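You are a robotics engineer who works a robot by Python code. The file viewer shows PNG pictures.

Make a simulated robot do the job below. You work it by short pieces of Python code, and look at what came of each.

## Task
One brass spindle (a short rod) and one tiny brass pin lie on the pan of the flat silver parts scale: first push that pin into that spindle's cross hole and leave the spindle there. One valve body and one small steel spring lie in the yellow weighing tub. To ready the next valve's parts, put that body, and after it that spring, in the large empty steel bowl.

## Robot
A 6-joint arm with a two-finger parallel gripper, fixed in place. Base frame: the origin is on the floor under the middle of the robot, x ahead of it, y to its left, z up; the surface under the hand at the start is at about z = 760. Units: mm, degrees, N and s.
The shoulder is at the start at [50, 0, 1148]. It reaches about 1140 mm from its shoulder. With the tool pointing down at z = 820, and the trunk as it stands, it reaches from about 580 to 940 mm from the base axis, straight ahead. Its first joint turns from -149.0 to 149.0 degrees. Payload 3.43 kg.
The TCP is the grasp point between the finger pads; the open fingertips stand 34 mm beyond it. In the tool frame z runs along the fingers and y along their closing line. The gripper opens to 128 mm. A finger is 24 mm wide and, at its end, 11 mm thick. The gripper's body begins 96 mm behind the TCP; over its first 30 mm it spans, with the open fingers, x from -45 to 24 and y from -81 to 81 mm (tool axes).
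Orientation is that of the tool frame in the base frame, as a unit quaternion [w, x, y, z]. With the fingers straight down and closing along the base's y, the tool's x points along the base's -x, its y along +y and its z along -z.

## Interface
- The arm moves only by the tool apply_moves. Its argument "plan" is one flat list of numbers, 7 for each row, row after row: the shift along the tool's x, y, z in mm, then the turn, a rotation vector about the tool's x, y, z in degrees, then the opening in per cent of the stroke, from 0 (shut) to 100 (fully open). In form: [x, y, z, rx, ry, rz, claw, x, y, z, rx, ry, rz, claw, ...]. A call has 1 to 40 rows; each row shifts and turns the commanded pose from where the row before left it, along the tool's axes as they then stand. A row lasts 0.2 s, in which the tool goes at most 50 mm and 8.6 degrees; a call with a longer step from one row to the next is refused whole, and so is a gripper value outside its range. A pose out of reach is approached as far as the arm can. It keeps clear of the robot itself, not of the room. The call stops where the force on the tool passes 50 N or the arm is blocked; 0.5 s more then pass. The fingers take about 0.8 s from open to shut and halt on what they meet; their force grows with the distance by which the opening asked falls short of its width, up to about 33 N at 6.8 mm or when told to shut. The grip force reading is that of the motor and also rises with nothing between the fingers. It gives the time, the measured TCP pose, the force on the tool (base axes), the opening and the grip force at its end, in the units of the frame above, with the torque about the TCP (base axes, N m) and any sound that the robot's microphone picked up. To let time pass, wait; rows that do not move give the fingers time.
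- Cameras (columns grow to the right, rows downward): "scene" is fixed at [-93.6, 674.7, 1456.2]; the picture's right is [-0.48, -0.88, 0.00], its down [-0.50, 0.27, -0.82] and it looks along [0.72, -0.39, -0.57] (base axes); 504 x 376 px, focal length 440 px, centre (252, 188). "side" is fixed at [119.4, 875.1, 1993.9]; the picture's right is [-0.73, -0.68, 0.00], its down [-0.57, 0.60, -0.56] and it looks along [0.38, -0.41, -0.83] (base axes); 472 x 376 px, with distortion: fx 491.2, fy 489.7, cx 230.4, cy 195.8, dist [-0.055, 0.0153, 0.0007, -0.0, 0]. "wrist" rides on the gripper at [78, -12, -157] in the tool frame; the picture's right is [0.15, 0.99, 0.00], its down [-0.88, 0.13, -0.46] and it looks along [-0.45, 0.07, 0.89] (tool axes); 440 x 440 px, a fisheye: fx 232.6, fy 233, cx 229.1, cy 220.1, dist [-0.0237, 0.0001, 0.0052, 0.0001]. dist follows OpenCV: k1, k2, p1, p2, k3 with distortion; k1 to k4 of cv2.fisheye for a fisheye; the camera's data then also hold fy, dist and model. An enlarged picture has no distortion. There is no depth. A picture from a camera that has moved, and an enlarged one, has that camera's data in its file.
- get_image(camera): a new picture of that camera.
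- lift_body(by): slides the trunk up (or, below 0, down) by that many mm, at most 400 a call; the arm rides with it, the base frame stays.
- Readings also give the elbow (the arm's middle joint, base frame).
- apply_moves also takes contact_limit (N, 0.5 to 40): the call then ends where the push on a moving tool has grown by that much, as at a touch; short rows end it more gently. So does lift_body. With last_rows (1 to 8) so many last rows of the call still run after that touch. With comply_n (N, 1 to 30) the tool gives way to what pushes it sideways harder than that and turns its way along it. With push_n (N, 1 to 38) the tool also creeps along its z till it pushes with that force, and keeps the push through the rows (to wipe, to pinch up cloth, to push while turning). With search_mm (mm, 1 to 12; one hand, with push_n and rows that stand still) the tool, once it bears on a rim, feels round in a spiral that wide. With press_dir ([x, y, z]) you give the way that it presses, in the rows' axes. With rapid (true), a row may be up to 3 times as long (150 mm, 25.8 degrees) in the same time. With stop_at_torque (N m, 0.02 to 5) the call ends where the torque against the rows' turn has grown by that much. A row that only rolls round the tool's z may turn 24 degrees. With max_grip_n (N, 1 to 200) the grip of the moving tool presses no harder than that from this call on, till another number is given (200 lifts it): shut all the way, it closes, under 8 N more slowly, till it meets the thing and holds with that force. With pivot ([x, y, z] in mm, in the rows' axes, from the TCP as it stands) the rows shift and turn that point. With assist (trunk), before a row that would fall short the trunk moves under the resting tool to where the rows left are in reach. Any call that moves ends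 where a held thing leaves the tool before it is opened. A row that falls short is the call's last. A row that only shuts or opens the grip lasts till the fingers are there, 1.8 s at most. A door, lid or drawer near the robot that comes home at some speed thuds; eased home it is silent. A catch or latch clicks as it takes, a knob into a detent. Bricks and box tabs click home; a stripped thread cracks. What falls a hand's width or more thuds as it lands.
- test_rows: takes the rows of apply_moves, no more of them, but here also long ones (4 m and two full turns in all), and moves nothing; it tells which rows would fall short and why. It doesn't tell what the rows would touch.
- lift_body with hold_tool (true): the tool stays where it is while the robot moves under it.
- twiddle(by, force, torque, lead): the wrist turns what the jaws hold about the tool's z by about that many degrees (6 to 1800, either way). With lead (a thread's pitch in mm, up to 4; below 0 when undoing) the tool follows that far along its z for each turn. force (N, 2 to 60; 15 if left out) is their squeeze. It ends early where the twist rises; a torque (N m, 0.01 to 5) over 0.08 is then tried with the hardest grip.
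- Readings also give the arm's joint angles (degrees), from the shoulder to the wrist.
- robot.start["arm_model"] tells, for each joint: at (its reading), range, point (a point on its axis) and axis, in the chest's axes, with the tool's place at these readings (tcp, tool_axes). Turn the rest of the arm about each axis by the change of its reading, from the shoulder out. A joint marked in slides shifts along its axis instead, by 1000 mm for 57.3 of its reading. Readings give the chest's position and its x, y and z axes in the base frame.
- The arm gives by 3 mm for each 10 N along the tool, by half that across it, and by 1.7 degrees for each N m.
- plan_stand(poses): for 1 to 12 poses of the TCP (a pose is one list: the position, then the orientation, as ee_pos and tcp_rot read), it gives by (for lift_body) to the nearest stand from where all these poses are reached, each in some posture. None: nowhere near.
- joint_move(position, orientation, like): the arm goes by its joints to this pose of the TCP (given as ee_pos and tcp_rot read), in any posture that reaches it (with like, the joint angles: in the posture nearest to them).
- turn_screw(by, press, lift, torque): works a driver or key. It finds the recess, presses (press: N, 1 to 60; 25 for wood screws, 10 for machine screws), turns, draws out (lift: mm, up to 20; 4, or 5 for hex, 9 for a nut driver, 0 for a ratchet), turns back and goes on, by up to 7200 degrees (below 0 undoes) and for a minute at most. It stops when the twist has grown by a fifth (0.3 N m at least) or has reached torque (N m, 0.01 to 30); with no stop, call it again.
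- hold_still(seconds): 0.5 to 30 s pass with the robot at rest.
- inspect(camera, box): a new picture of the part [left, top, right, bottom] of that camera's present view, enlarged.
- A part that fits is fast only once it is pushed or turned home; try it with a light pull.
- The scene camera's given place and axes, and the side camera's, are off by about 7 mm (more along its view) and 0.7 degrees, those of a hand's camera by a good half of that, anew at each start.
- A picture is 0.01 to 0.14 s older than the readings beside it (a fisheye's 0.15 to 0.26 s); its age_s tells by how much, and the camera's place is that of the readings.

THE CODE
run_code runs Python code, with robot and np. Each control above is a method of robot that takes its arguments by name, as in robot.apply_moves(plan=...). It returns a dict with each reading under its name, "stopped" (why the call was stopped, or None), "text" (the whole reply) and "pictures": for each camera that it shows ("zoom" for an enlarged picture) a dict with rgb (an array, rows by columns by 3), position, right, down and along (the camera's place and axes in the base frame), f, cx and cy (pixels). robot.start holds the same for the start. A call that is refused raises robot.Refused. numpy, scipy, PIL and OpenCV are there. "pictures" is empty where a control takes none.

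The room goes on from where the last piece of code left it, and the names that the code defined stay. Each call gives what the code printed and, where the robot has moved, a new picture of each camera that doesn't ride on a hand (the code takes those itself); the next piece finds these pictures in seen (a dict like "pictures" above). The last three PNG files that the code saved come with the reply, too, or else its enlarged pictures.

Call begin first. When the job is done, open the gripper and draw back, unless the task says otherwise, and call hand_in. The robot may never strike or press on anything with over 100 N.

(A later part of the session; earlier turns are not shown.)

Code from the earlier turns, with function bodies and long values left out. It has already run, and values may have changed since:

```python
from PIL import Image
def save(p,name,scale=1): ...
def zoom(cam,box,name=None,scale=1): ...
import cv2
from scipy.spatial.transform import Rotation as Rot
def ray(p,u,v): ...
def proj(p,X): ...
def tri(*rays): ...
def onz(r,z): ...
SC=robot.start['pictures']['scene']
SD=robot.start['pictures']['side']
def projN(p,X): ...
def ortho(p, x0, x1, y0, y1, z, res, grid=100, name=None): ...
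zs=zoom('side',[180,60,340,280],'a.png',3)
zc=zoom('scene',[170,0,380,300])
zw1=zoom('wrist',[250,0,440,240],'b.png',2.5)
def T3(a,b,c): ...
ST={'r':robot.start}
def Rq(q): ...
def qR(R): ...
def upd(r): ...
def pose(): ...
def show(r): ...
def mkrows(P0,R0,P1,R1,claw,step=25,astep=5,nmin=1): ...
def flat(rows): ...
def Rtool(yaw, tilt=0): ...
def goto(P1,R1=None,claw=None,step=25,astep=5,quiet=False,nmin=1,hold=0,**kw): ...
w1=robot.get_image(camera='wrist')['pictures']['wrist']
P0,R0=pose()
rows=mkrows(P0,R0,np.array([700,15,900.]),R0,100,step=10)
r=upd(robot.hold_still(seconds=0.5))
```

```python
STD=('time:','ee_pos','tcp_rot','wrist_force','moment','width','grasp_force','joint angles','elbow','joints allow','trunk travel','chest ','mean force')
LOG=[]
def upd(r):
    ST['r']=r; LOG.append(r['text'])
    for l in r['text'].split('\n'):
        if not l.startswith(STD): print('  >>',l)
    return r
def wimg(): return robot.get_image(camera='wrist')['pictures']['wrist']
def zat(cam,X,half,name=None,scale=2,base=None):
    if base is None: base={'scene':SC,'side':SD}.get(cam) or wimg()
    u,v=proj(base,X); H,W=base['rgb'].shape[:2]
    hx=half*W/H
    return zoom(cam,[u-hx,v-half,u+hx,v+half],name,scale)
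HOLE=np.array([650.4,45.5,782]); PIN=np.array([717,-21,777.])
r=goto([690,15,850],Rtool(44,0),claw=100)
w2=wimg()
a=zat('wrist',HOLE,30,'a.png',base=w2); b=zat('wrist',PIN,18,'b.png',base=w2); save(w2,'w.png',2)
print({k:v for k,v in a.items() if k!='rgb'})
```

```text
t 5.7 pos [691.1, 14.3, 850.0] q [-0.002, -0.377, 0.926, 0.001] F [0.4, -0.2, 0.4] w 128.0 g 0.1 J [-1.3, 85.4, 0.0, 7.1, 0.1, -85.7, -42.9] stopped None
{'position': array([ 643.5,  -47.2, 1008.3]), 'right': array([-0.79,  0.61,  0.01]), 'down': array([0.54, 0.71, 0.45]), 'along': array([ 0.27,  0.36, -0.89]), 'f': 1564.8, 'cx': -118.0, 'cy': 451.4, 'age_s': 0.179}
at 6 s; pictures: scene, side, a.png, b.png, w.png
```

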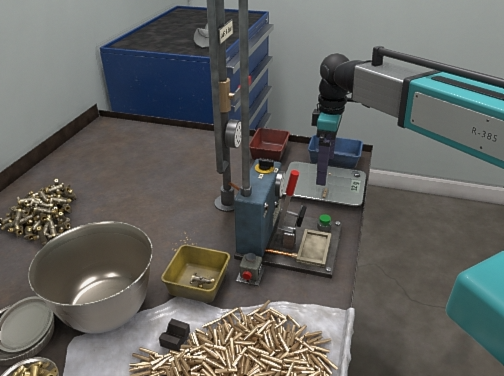

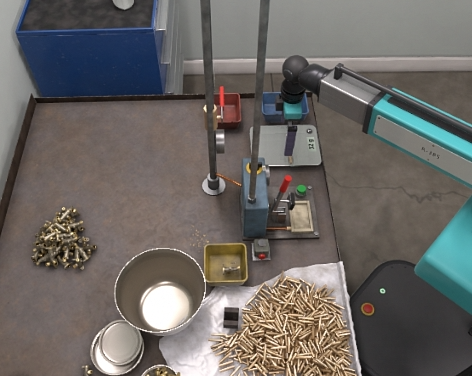

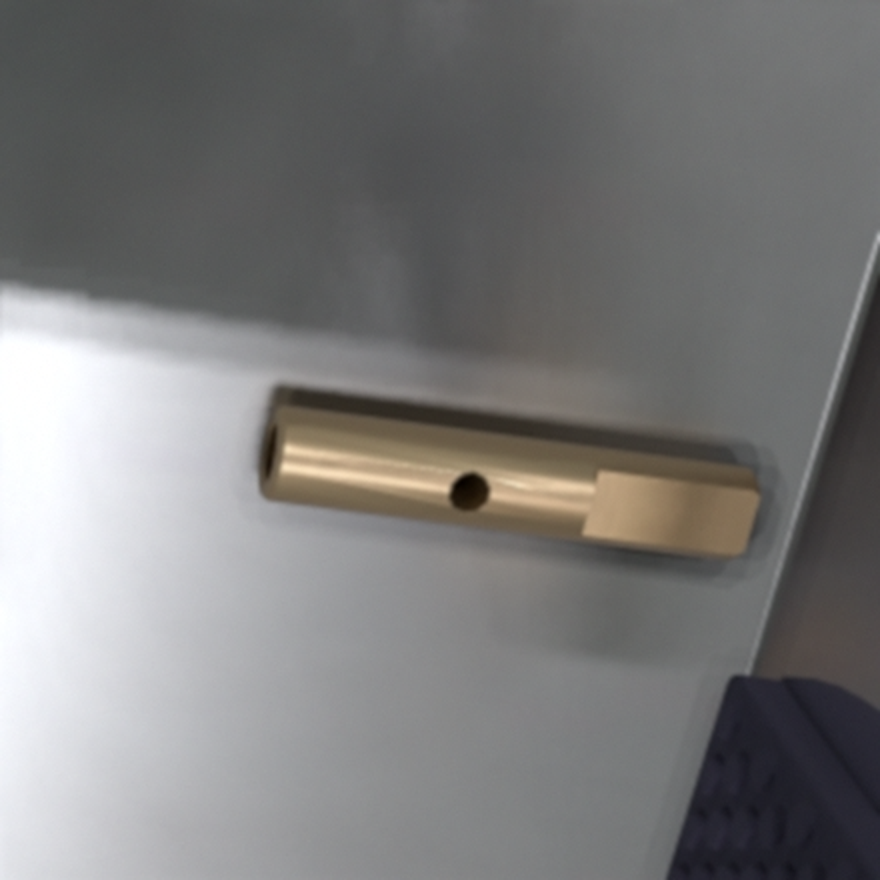

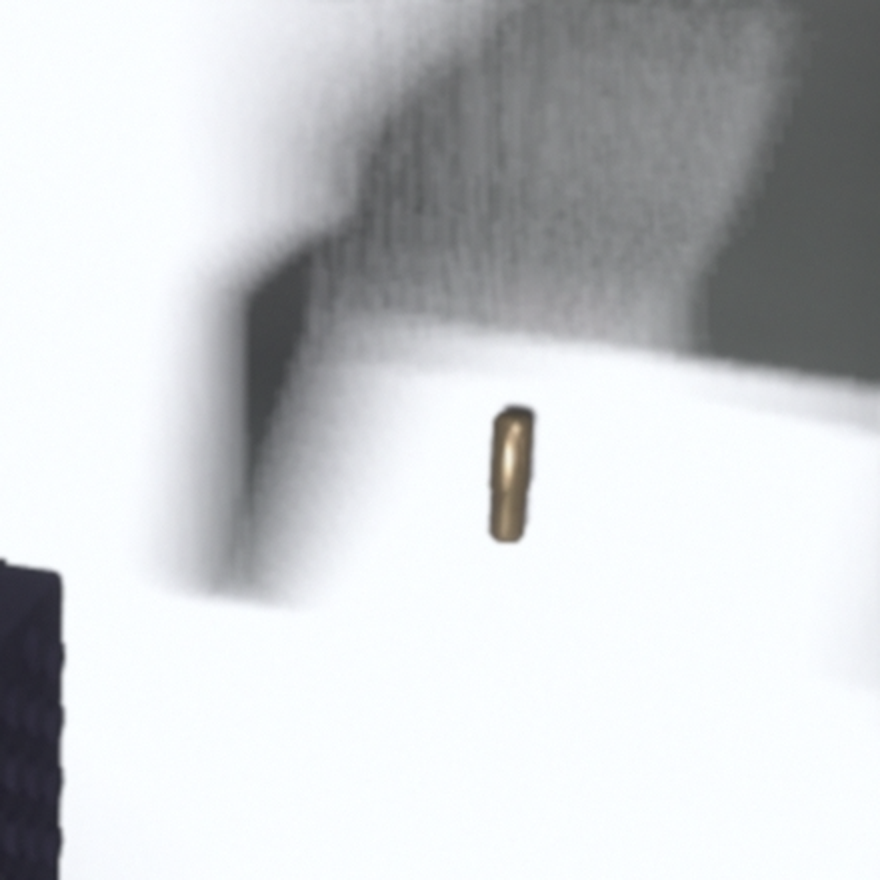

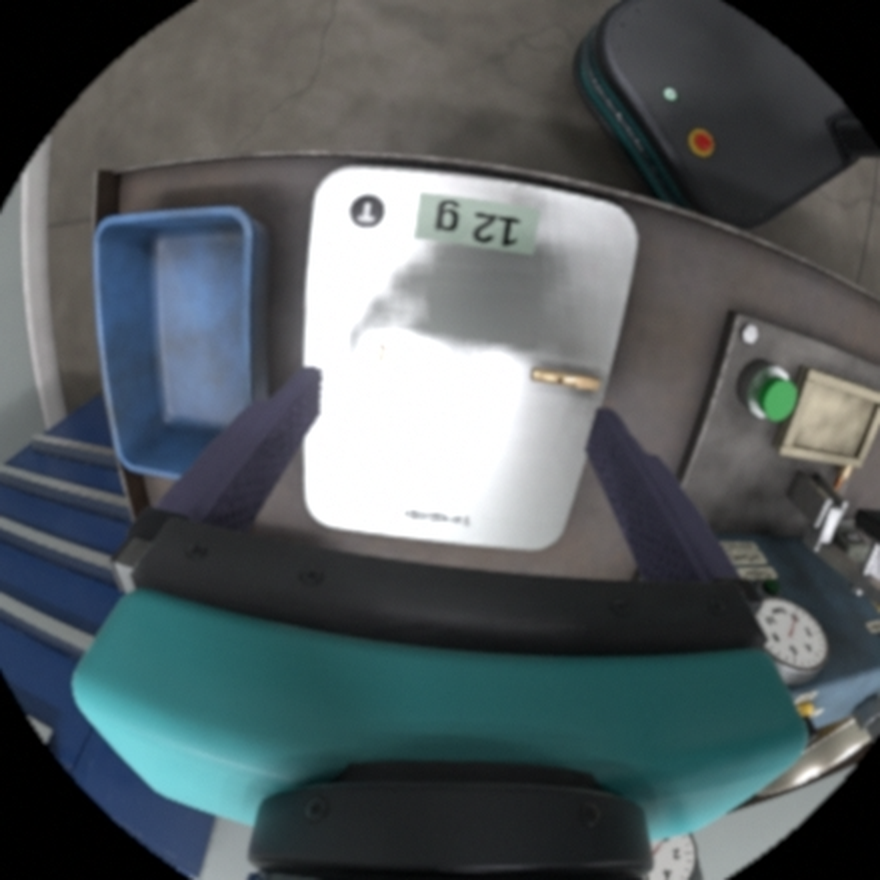

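```python
zoom('scene',[270,50,400,200],'a.png',2.5)
zoom('side',[245,45,355,165],'b.png',2.5);
```

```text
at 6 s; pictures: a.png, b.png
```

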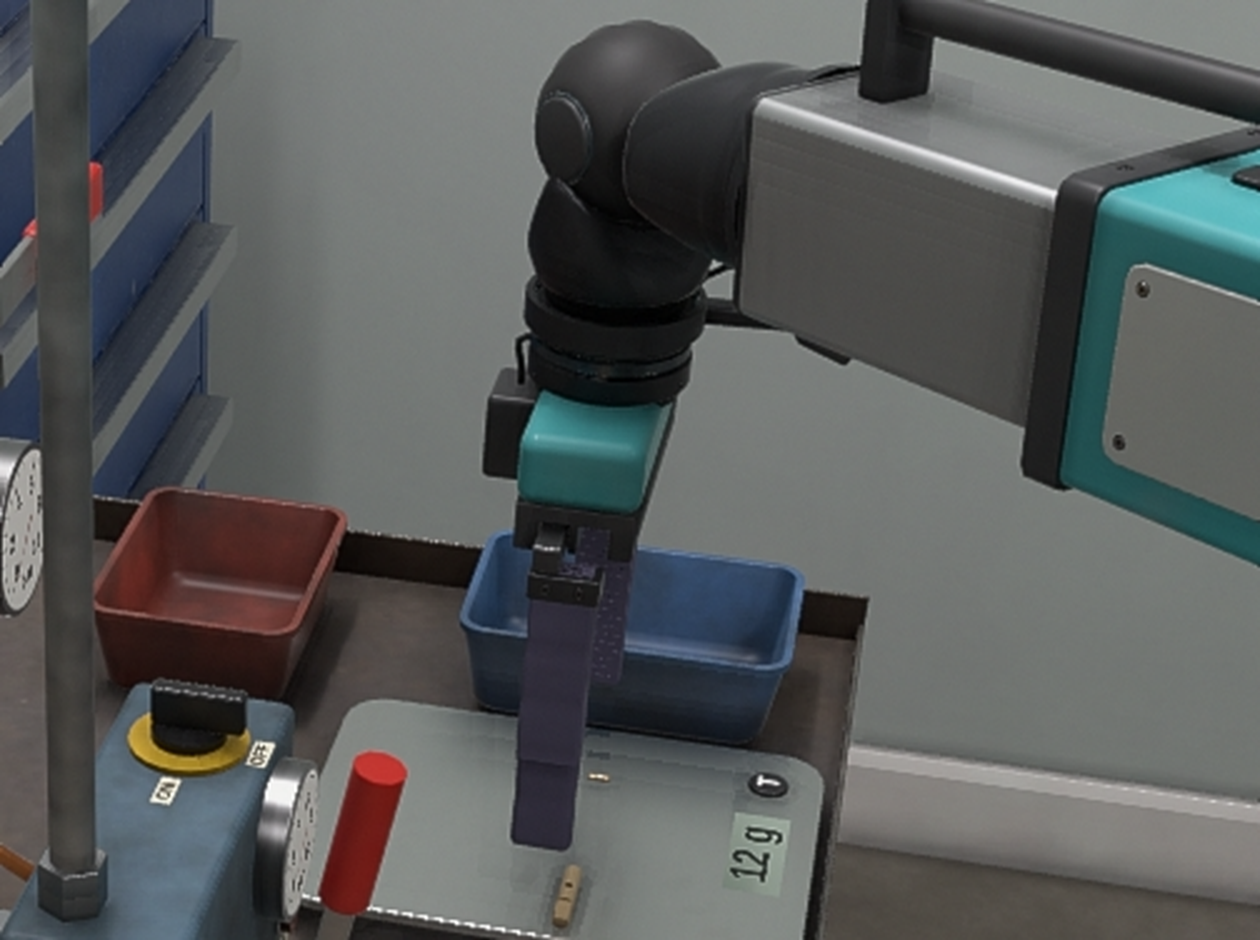

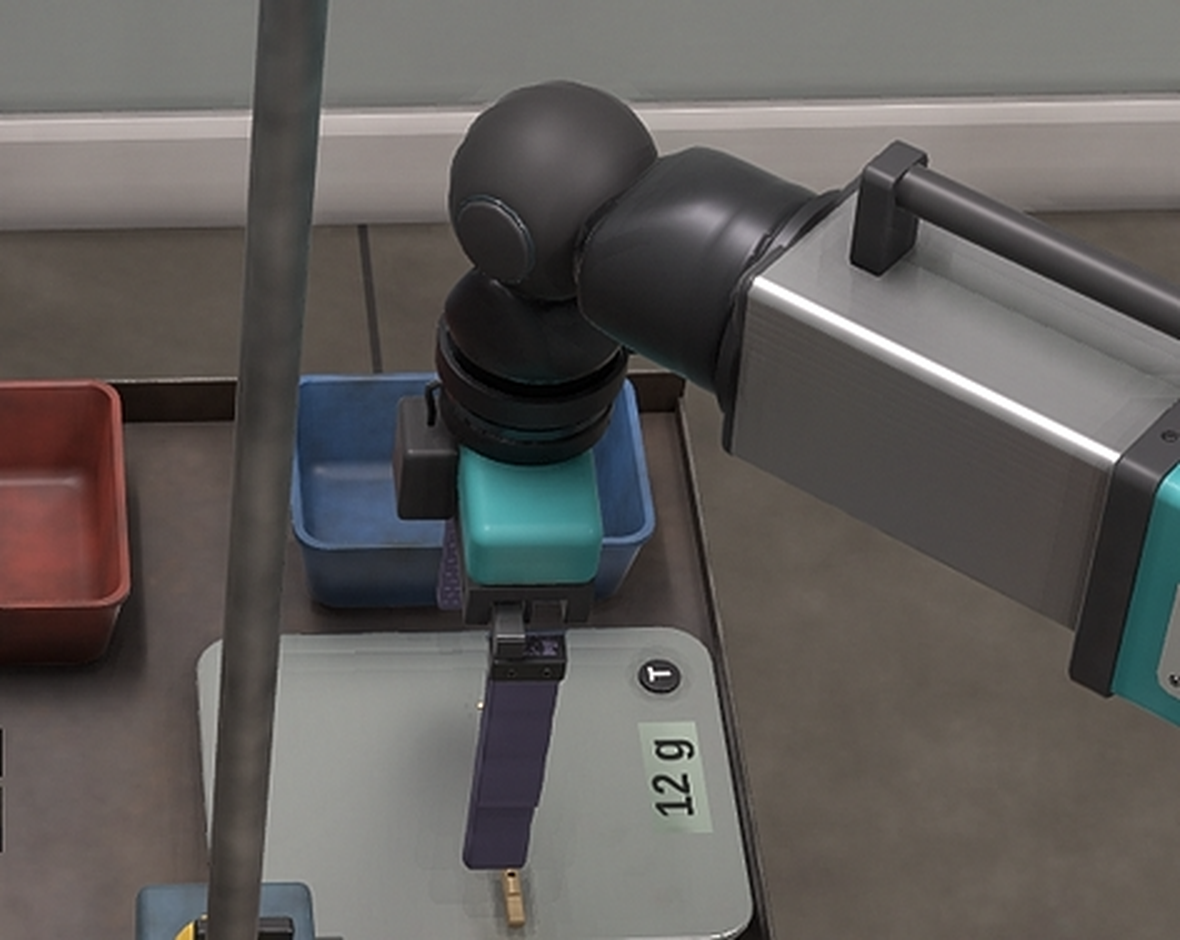

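```python
VIEWS=[]
def campose(p): return np.array(p['position'],float),np.stack([p['right'],p['down'],p['along']],1)
def orthon(M):
    u,s,vt=np.linalg.svd(M); return u@vt
VIEWS.append(dict(hole=a,pin=b,full=w2,r=ST['r']))
r=goto([715,30,850],Rtool(44,0),claw=0,hold=3)
w3=wimg(); save(w3,'w.png',2)
P,R=pose()
tip=P+R@np.array([12,0,34.])
ft0=zat('wrist',tip,30,'a.png',base=w3)
print(proj(ft0,tip)*2, proj(ft0,P+R@np.array([12,11,34.]))*2,proj(ft0,P+R@np.array([12,-11,34.]))*2)
C,Rc=campose(w3); print(R.T@(C-P)); print(np.round(R.T@Rc,4))
```

```text
t 6.8 pos [715.9, 30.9, 849.1] q [0.002, -0.373, 0.928, 0.001] F [-0.6, 0.4, 0.3] w 0.0 g 23.6 J [-2.6, 85.6, 0.0, 8.5, 0.2, -85.5, -41.3] stopped None
[439.9  450.54] [616.39 475.57] [262.07 425.32]
[  78.16   -9.95 -158.15]
[[ 0.15 -0.88 -0.45]
 [ 0.99  0.13  0.07]
 [-0.   -0.45  0.89]]
at 7 s; pictures: scene, side, w.png, a.png
```

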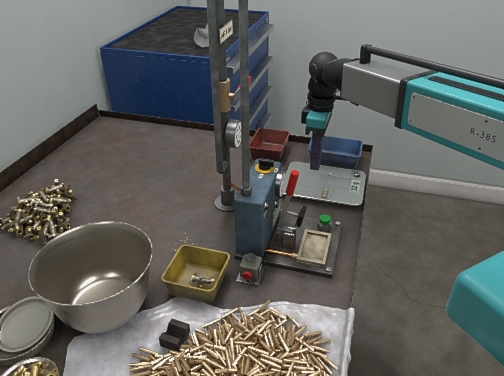

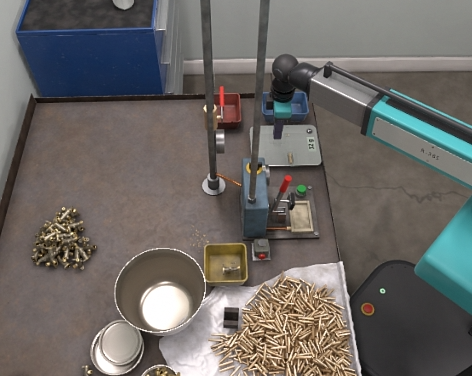

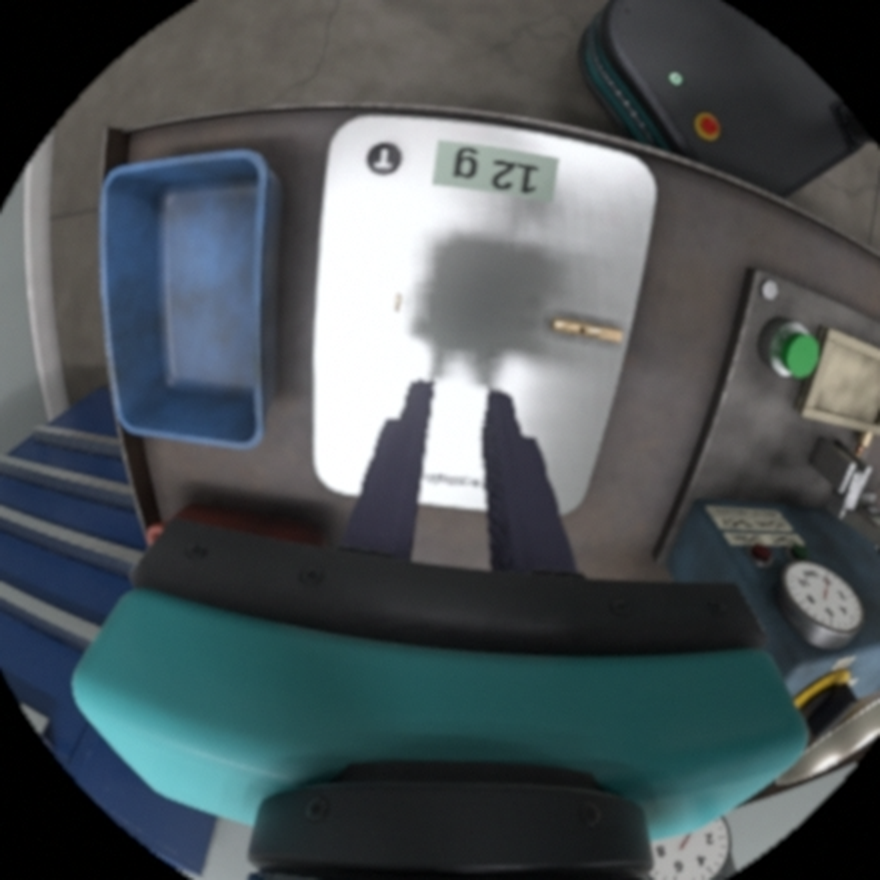

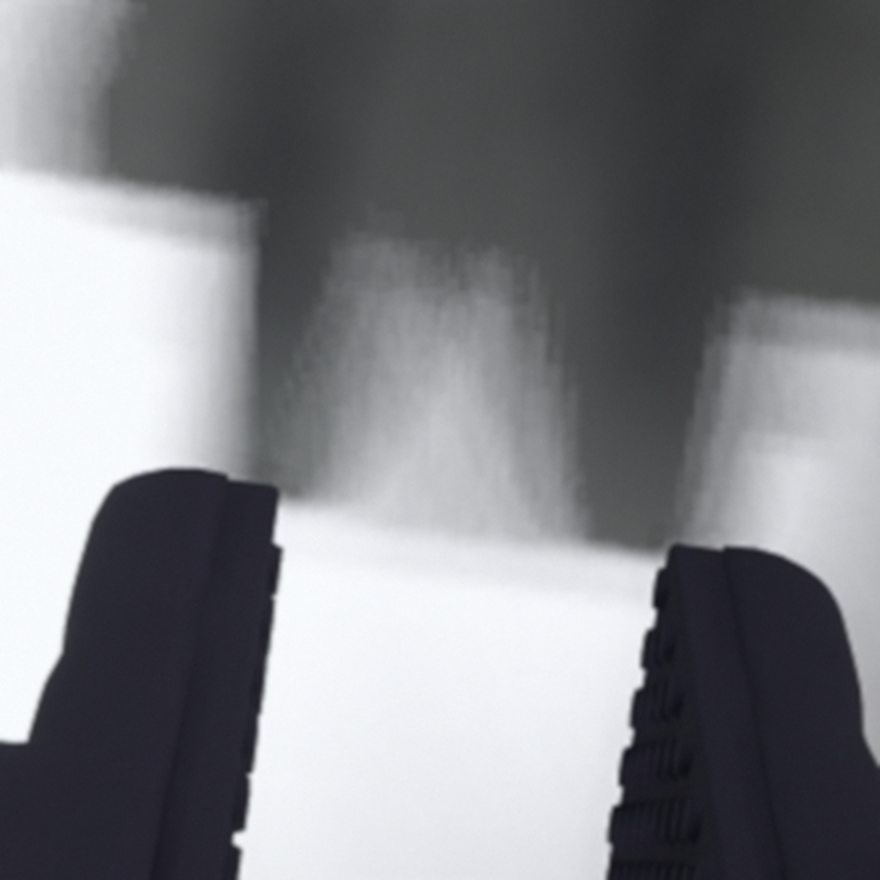

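```python
def still(s=0.6):
    return upd(robot.hold_still(seconds=s))
for i in range(3):
    r=still(); show(r)
    w3=wimg(); P,R=pose(); C,Rc=campose(w3); print(R.T@(C-P), C, np.round(Rc[:,2],4).tolist())
tip=P+R@np.array([12,0,34.])
ft0=zat('wrist',tip,30,'a.png',base=w3)
print(proj(ft0,tip)*2, proj(ft0,P+R@np.array([12,11,34.]))*2,proj(ft0,P+R@np.array([12,-11,34.]))*2)
print(np.round(R.T@Rc,4).tolist())
s1=zat('scene',tip,14,'b.png')
```

```text
t 7.4 pos [715.8, 30.8, 848.9] q [0.001, -0.373, 0.928, 0.001] F [0.0, 0.6, -0.1] w 0.0 g 23.8 J [-2.6, 85.6, 0.0, 8.5, 0.1, -85.5, -41.2] stopped None
[  78.24   -9.75 -158.11] [ 665.9  -30.8 1006.8] [0.2776, 0.3622, -0.8898]
t 8.0 pos [715.8, 30.8, 849.0] q [0.001, -0.373, 0.928, 0.001] F [-0.7, 0.2, 0.9] w 0.0 g 23.9 J [-2.6, 85.6, 0.0, 8.5, 0.1, -85.5, -41.2] stopped None
[  78.24   -9.75 -158.11] [ 665.9  -30.8 1006.9] [0.2776, 0.3622, -0.8898]
t 8.6 pos [715.8, 30.8, 849.0] q [0.001, -0.373, 0.928, 0.001] F [-0.3, 1.0, -0.1] w 0.0 g 23.9 J [-2.6, 85.6, 0.0, 8.5, 0.1, -85.5, -41.2] stopped None
[  78.31   -9.83 -158.02] [ 665.9  -30.9 1006.8] [0.2776, 0.3622, -0.8898]
[439.5  450.53] [616.09 475.58] [261.59 425.3 ]
[[0.1478, -0.8815, -0.4487], [0.989, 0.131, 0.0683], [-0.0014, -0.454, 0.891]]
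at 9 s; pictures: scene, side, a.png, b.png
```

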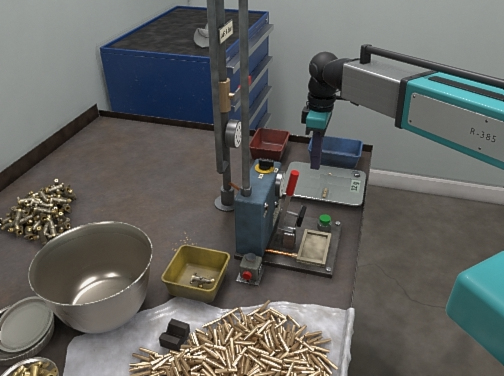

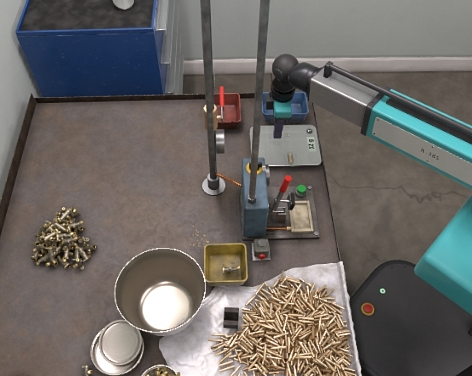

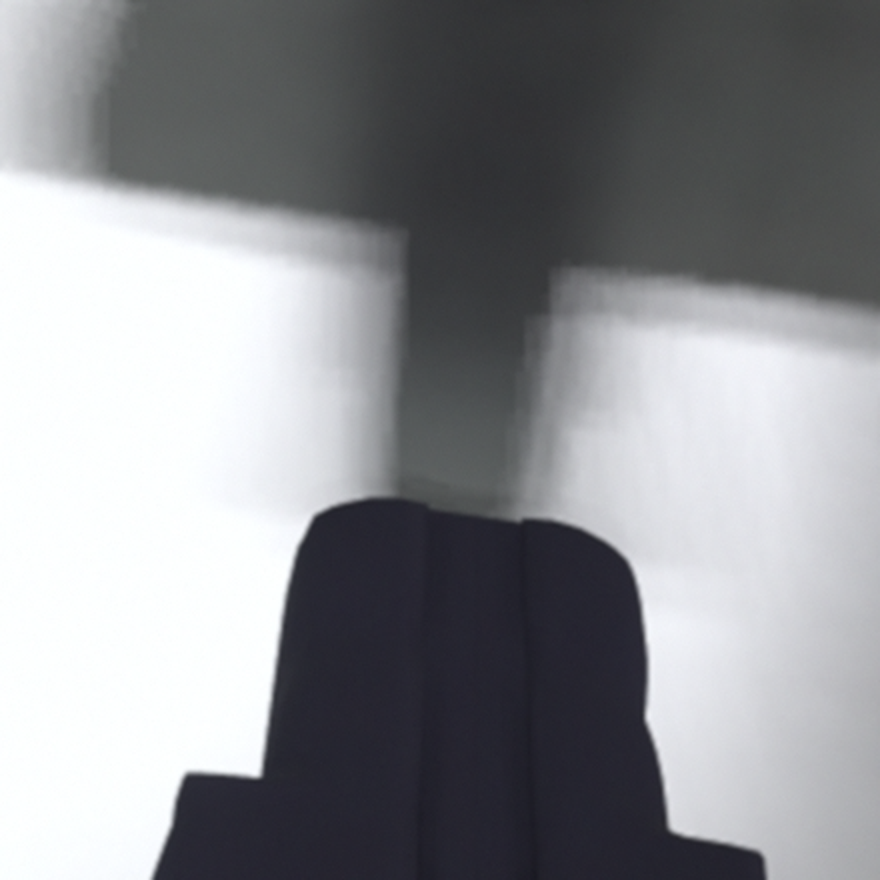

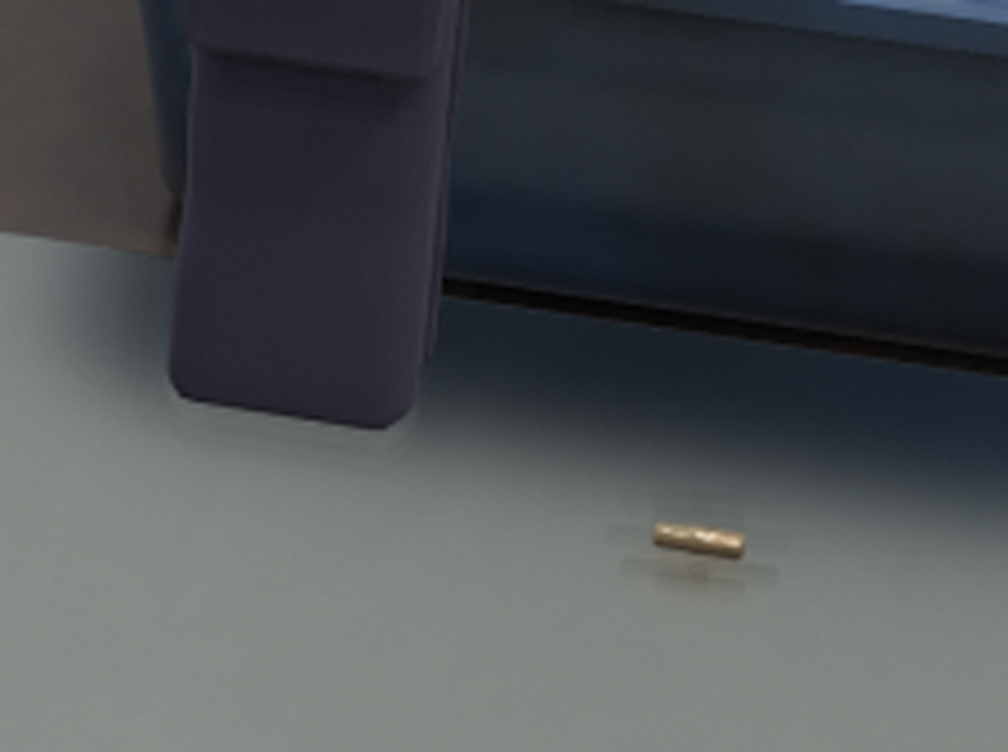

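```python
H=np.array([np.cos(np.radians(44)),np.sin(np.radians(44)),0]); L=np.array([-H[1],H[0],0]); Z=np.array([0,0,1.])
CAMT=np.array([78,-11,-157.6])
def tcp_for_cam(C,R): return np.array(C)-R@CAMT
R55=Rtool(44,55); Pt=tcp_for_cam(PIN-70*H+100*Z,R55); print(Pt,'wrist',Pt-246*R55[:,2])
P0,R0=pose()
rows=mkrows(P0,R0,np.array([740,20,890.]),Rtool(44,30),15)+mkrows(np.array([740,20,890.]),Rtool(44,30),Pt,R55,15)
print(robot.test_rows(plan=flat(rows))['text'])
```

```text
[784.05  59.04 850.5 ] wrist [639.1  -80.94 991.6 ]
every row is in reach
at 9 s; pictures: scene, side
```

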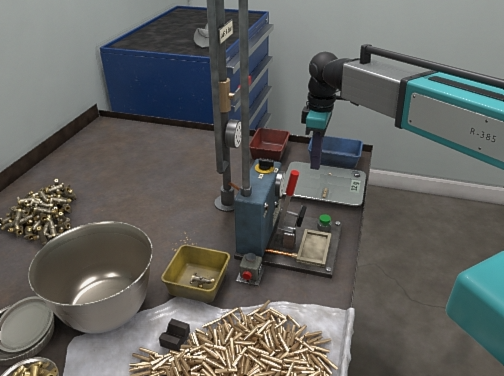

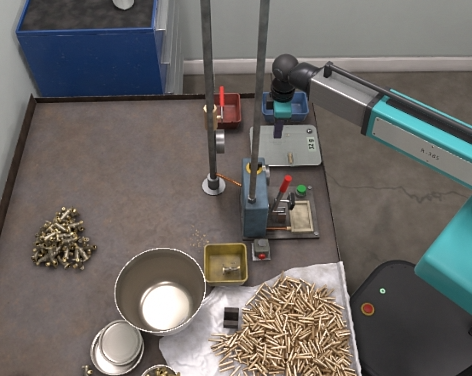

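```python
DISP=np.array([633,-43,775.]); 
def view(names=None,hh=30,ph=18):
    r=still(); w=wimg(); d=dict(full=w,r=r)
    for k,X,h in (('hole',HOLE,hh),('pin',PIN,ph),('disp',DISP,60)):
        u,v=proj(w,X)
        if np.hypot(u-229,v-220)<245 and h<u<440-h and h<v<440-h:
            d[k]=zat('wrist',X,h,base=w)
    VIEWS.append(d); P,R=pose(); C,Rc=campose(w); print(len(VIEWS)-1,'cam in tool',R.T@(C-P),'C',C,list(d.keys()))
    return d
view()
r=goto([740,20,890.],Rtool(44,30),claw=15); view()
r=goto(Pt,R55); d=view(ph=25)
save(d['pin'],'a.png',2); save(d['full'],'w.png',2)
zoom('scene',[250,70,450,230],'b.png',2);
```

```text
1 cam in tool [  78.31   -9.83 -158.02] C [ 665.9  -30.9 1006.8] ['full', 'r', 'hole', 'pin', 'disp']
t 10.9 pos [739.2, 19.5, 889.6] q [0.241, -0.363, 0.895, 0.097] F [-0.3, -0.8, 0.5] w 19.1 g 0.1 J [6.4, 85.8, 0.0, 4.9, 24.8, -67.5, -56.5] stopped None
2 cam in tool [  77.48  -11.7  -159.82] C [641.1 -91.3 989.3] ['full', 'r', 'hole', 'pin']
t 12.9 pos [783.3, 60.3, 851.7] q [0.429, -0.33, 0.823, 0.174] F [-0.1, -1.1, -1.0] w 19.1 g 0.1 J [7.8, 75.4, 0.0, 5.4, 56.6, -50.6, -79.8] stopped None
3 cam in tool [  76.58  -13.08 -156.72] C [667.7 -68.6 878.2] ['full', 'r', 'hole', 'pin']
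at 13 s; pictures: scene, side, a.png, w.png, b.png
```

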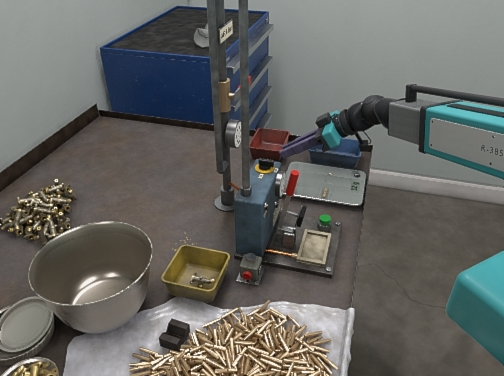

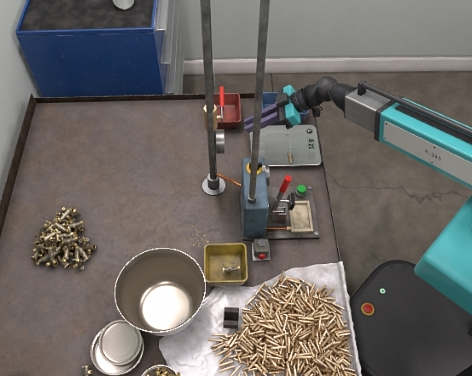

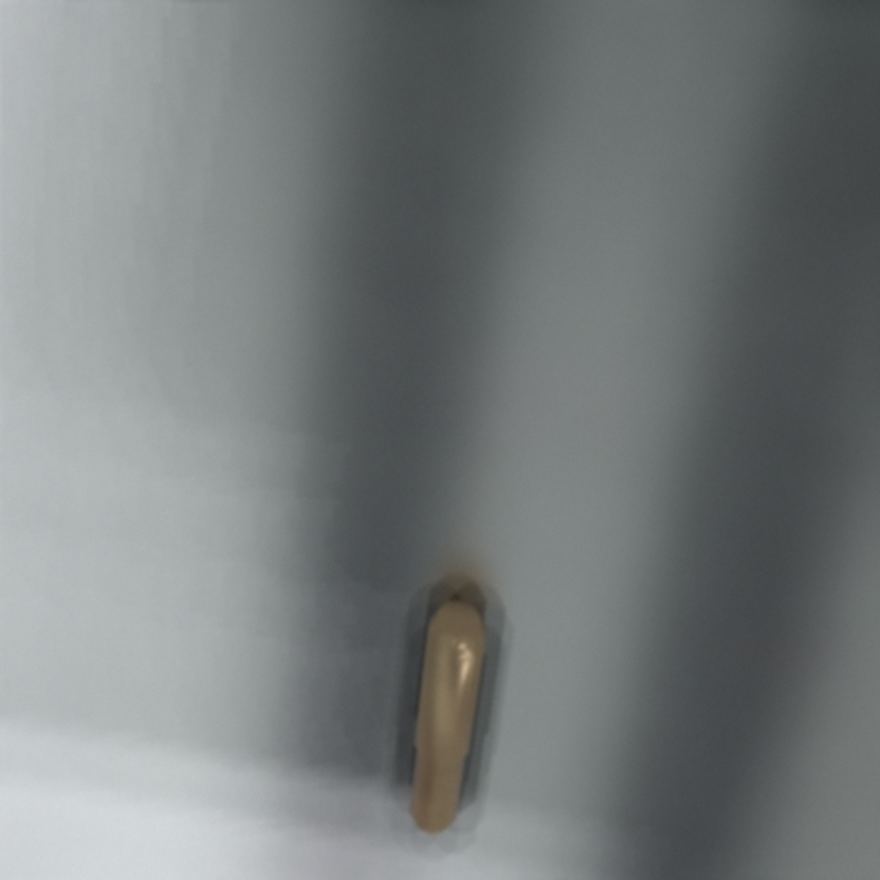

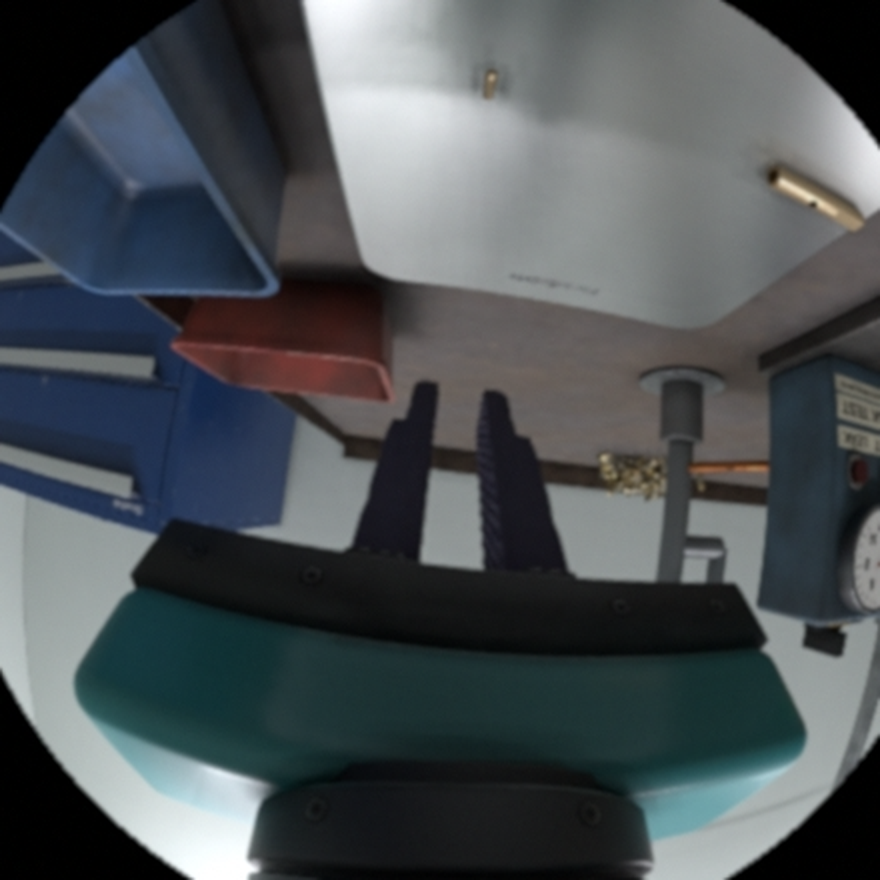

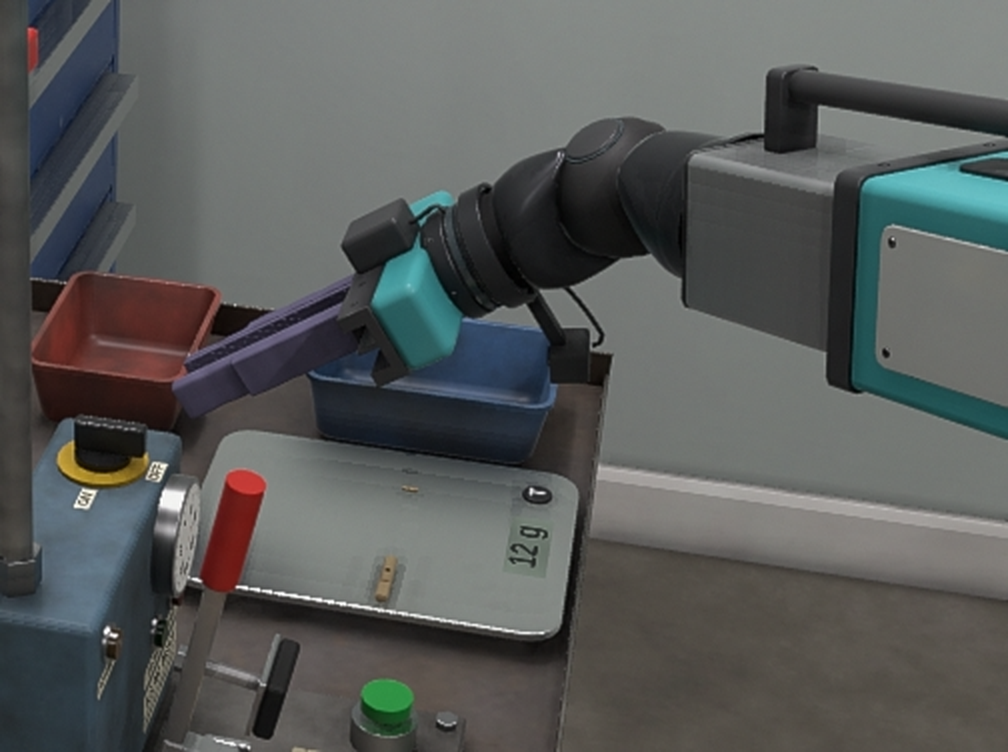

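```python
def rect(p,X0,e1,e2,half,res,name=None,grid=None,h2=None):
    # picture right = e1, down = e2, centre X0
    h2=h2 or half
    a=np.arange(-half,half,res)+res/2; b=np.arange(-h2,h2,res)+res/2
    A,B=np.meshgrid(a,b)
    X=np.array(X0)+A[...,None]*e1+B[...,None]*e2
    uv=projN(p,X).astype(np.float32)
    im=np.ascontiguousarray(cv2.remap(p['rgb'].astype(np.uint8),uv[...,0]-0.5,uv[...,1]-0.5,cv2.INTER_CUBIC))
    if grid:
        ov=im.copy()
        for t in np.arange(-np.floor(half/grid)*grid,half,grid):
            c=int(round((t+half)/res)); cv2.line(ov,(c,0),(c,im.shape[0]),(255,0,0) if abs(t)<1e-6 else (0,255,255),1)
        for t in np.arange(-np.floor(h2/grid)*grid,h2,grid):
            c=int(round((t+h2)/res)); cv2.line(ov,(0,c),(im.shape[1],c),(255,0,0) if abs(t)<1e-6 else (0,255,255),1)
        im=cv2.addWeighted(ov,.25,im,.75,0)
    if name: Image.fromarray(im).save(name)
    return im
Xp=onz(ray(d['pin'],223,357),777); print(Xp)
pz=zat('wrist',Xp,14,base=d['full'])
rect(pz,Xp,H,-L,8,0.016,'a.png',grid=1,h2=5)
save(d['hole'],'b.png',2)
ims=[rect(v['pin'],PIN,H,-L,15,0.06,grid=5) for v in VIEWS]
Image.fromarray(np.vstack([np.hstack(ims[:2]),np.hstack(ims[2:4])])).save('c.png')
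```

```text
[721.37 -13.12 777.  ]
at 13 s; pictures: a.png, b.png, c.png
```

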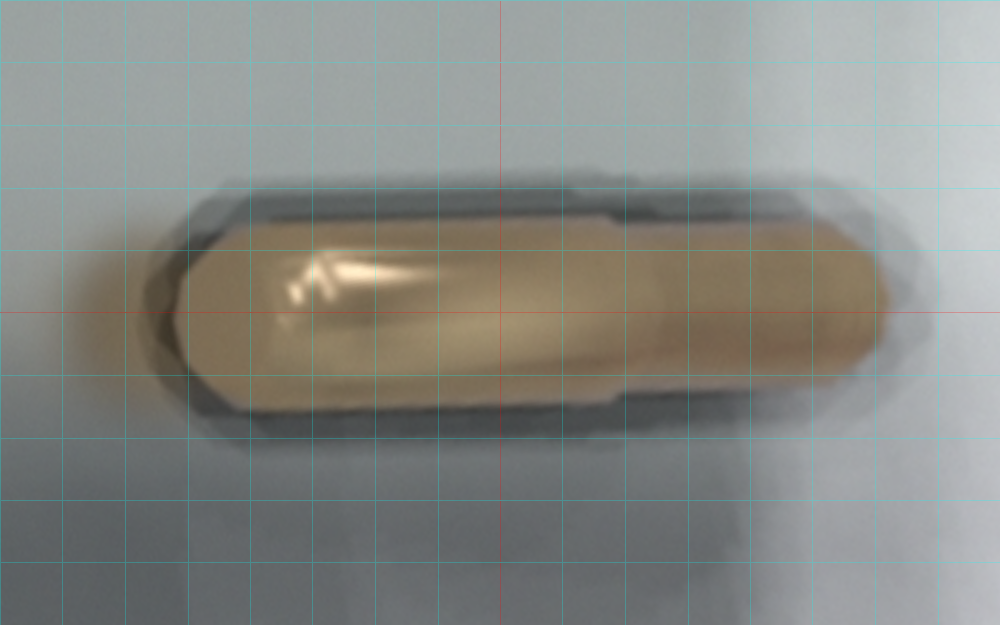

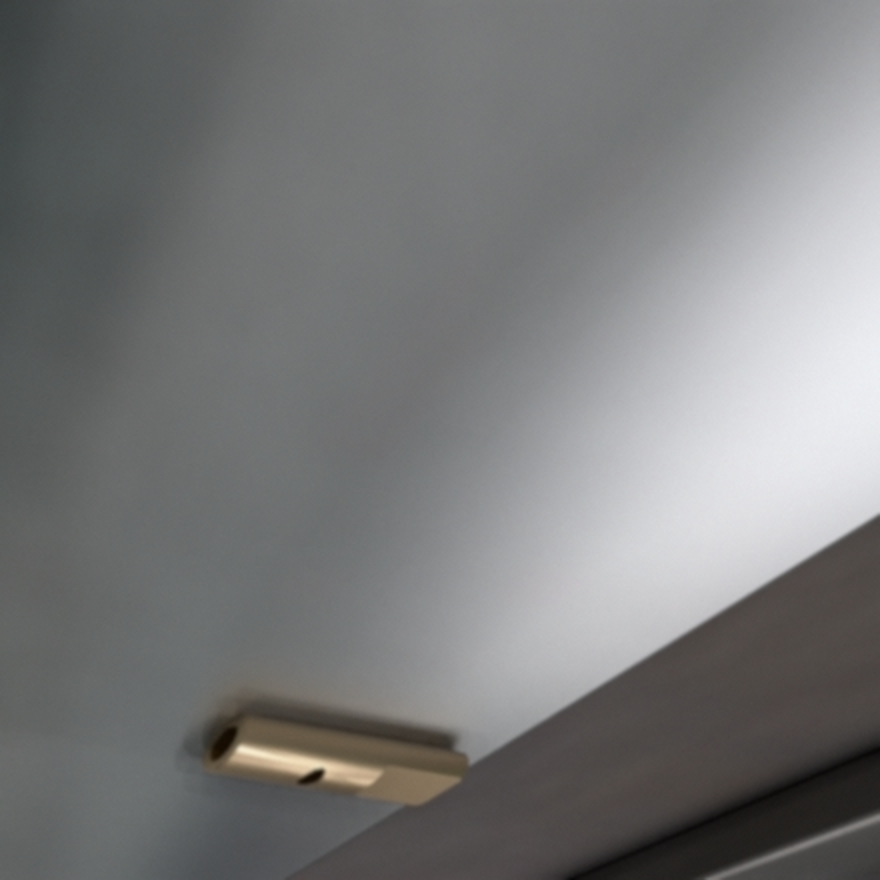

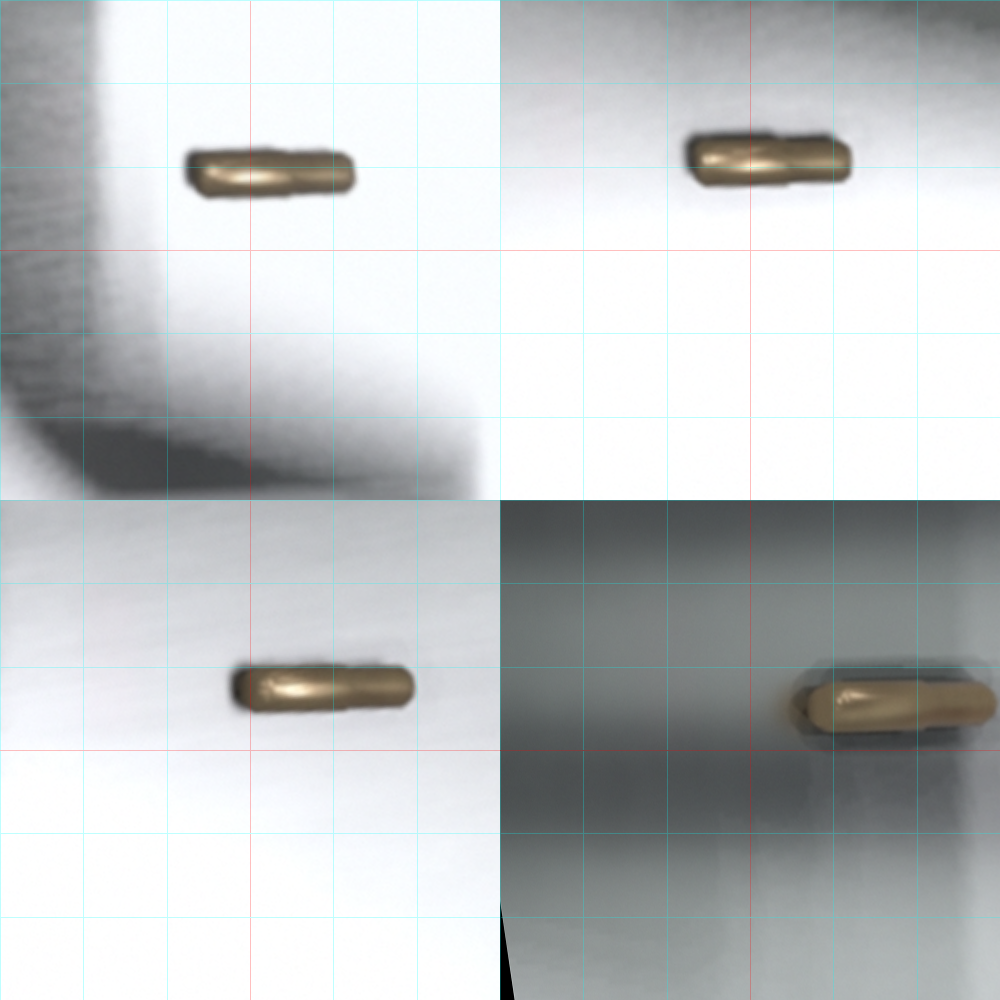

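```python
def brassmask(im):
    im=im.astype(float); return (im[...,0]-im[...,2])/(im.sum(-1)/3+10)
def pin_centroid(p,X0,half=12,res=0.05):
    im=rect(p,X0,H,-L,half,res); m=cv2.GaussianBlur(brassmask(im),(0,0),1.5)>0.25
    n,lab,st,cen=cv2.connectedComponentsWithStats(m.astype(np.uint8)); i=1+np.argmax(st[1:,4])
    c=cen[i]+0.5; return np.array(X0)+(c[0]*res-half)*H-(c[1]*res-half)*L
def HLZ(v): v=np.array(v); return np.array([v@H,v@L,v@Z])
def step(dW,claw=None,n=1,**kw):
    P,R=pose(); claw=ST['claw'] if claw is None else claw; ST['claw']=claw
    return upd(robot.apply_moves(plan=flat([list(R.T@np.array(dW,float)/n)+[0,0,0,claw]]*n),**kw))
ref=None; cum=np.zeros(3)
for dW in [0*H,3*H,3*H,-3*H,-3*H,3*L,-3*L,0.3*L,0.3*L,0.3*L,-0.3*L,-0.3*L,-0.3*L,0.3*H,0.3*H,-0.3*H,-0.3*H]:
    step(dW); r=still(); cum=cum+dW
    p=zoom('wrist',[245-22,42-22,245+22,42+22]); C,Rc=campose(p); P,R=pose()
    if ref is None: ref=(p,C,P)
    q=dict(p); 
    for k in ('position','right','down','along'): q[k]=ref[0][k]
    c0=pin_centroid(ref[0],Xp); c=pin_centroid(q,Xp); c2=pin_centroid(p,Xp)
    print('cmd',HLZ(cum),'vis',HLZ(c0-c)[:2],'ee',HLZ(P-ref[2]),'cam',HLZ(C-ref[1]),'rot',np.degrees(Rot.from_matrix(orthon(Rc@campose(ref[0])[1].T)).as_rotvec()),'pin by cam',HLZ(c2-c0)[:2])
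```

```text
cmd [0. 0. 0.] vis [0. 0.] ee [0. 0. 0.] cam [0. 0. 0.] rot [-0.  0.  0.] pin by cam [0. 0.]
cmd [ 3. -0.  0.] vis [ 2.85 -0.67] ee [ 4.56 -1.9  -0.4 ] cam [ 3.35 -1.57 -0.4 ] rot [ 0.19 -0.06 -0.09] pin by cam [ 0.69 -0.84]
cmd [ 6. -0.  0.] vis [ 6.02 -0.71] ee [ 6.18 -1.66 -0.7 ] cam [ 6.37 -0.45 -1.1 ] rot [ 0.07 -0.03  0.03] pin by cam [-0.27  0.31]
cmd [ 3. -0.  0.] vis [ 2.84 -0.39] ee [ 3.   -1.93 -0.7 ] cam [ 3.04  0.27 -0.4 ] rot [ 0.17  0.14 -0.06] pin by cam [-0.04  0.94]
cmd [0. 0. 0.] vis [-0.13 -0.5 ] ee [ 0.66 -1.33  0.  ] cam [-0.55 -0.86 -0.1 ] rot [0.05 0.07 0.02] pin by cam [-0.53 -0.19]
cmd [0. 3. 0.] vis [-0.18  2.87] ee [ 1.32  1.51 -0.7 ] cam [ 0.02  2.9  -0.5 ] rot [ 0.11 -0.02  0.02] pin by cam [0.07 0.16]
cmd [0. 0. 0.] vis [-0.32 -0.42] ee [ 0.79 -0.76 -1.3 ] cam [-0.64  0.34 -0.8 ] rot [ 0.11  0.07 -0.01] pin by cam [-0.86  0.96]
cmd [0.  0.3 0. ] vis [-0.37 -0.41] ee [ 0.79 -0.76 -1.4 ] cam [-0.64  0.34 -0.8 ] rot [ 0.11  0.08 -0.01] pin by cam [-0.8   0.96]
cmd [0.  0.6 0. ] vis [-0.37 -0.42] ee [ 0.79 -0.76 -1.4 ] cam [-0.64  0.34 -0.8 ] rot [ 0.11  0.07 -0.01] pin by cam [-0.81  0.96]
cmd [-0.   0.9  0. ] vis [-0.8   0.67] ee [ 0.22 -0.35 -0.1 ] cam [ 0.34  0.78 -0.4 ] rot [ 0.05 -0.04 -0.06] pin by cam [1.03 0.05]
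cmd [-0.   0.6  0. ] vis [-0.74  0.64] ee [ 0.22 -0.35  0.  ] cam [ 0.34  0.78 -0.4 ] rot [ 0.05 -0.05 -0.06] pin by cam [0.98 0.08]
cmd [-0.   0.3  0. ] vis [-0.19  0.23] ee [ 0.44 -0.7   0.4 ] cam [0.56 0.43 0.1 ] rot [ 0.05 -0.05 -0.06] pin by cam [1.04 0.15]
cmd [ 0. -0.  0.] vis [ 0.04 -0.72] ee [ 1.46 -2.38 -1.2 ] cam [ 0.14 -0.14 -0.1 ] rot [ 0.1  -0.   -0.06] pin by cam [0.24 0.62]
cmd [ 0.3 -0.   0. ] vis [-0.01 -0.71] ee [ 1.46 -2.38 -1.2 ] cam [ 0.14 -0.14 -0.1 ] rot [ 0.11  0.   -0.06] pin by cam [0.28 0.62]
cmd [ 0.6 -0.   0. ] vis [ 0.   -0.71] ee [ 1.46 -2.38 -1.2 ] cam [ 0.14 -0.14 -0.1 ] rot [ 0.11  0.   -0.06] pin by cam [0.28 0.63]
cmd [ 0.3 -0.   0. ] vis [ 0.01 -0.72] ee [ 1.46 -2.38 -1.2 ] cam [ 0.14 -0.14 -0.1 ] rot [ 0.11  0.   -0.06] pin by cam [0.27 0.63]
cmd [ 0. -0.  0.] vis [-0.01 -0.73] ee [ 1.46 -2.38 -1.2 ] cam [ 0.14 -0.14 -0.1 ] rot [ 0.11  0.   -0.06] pin by cam [0.29 0.64]
at 31 s; pictures: scene, side, 114_zoom.png, 117_zoom.png, 120_zoom.png
```

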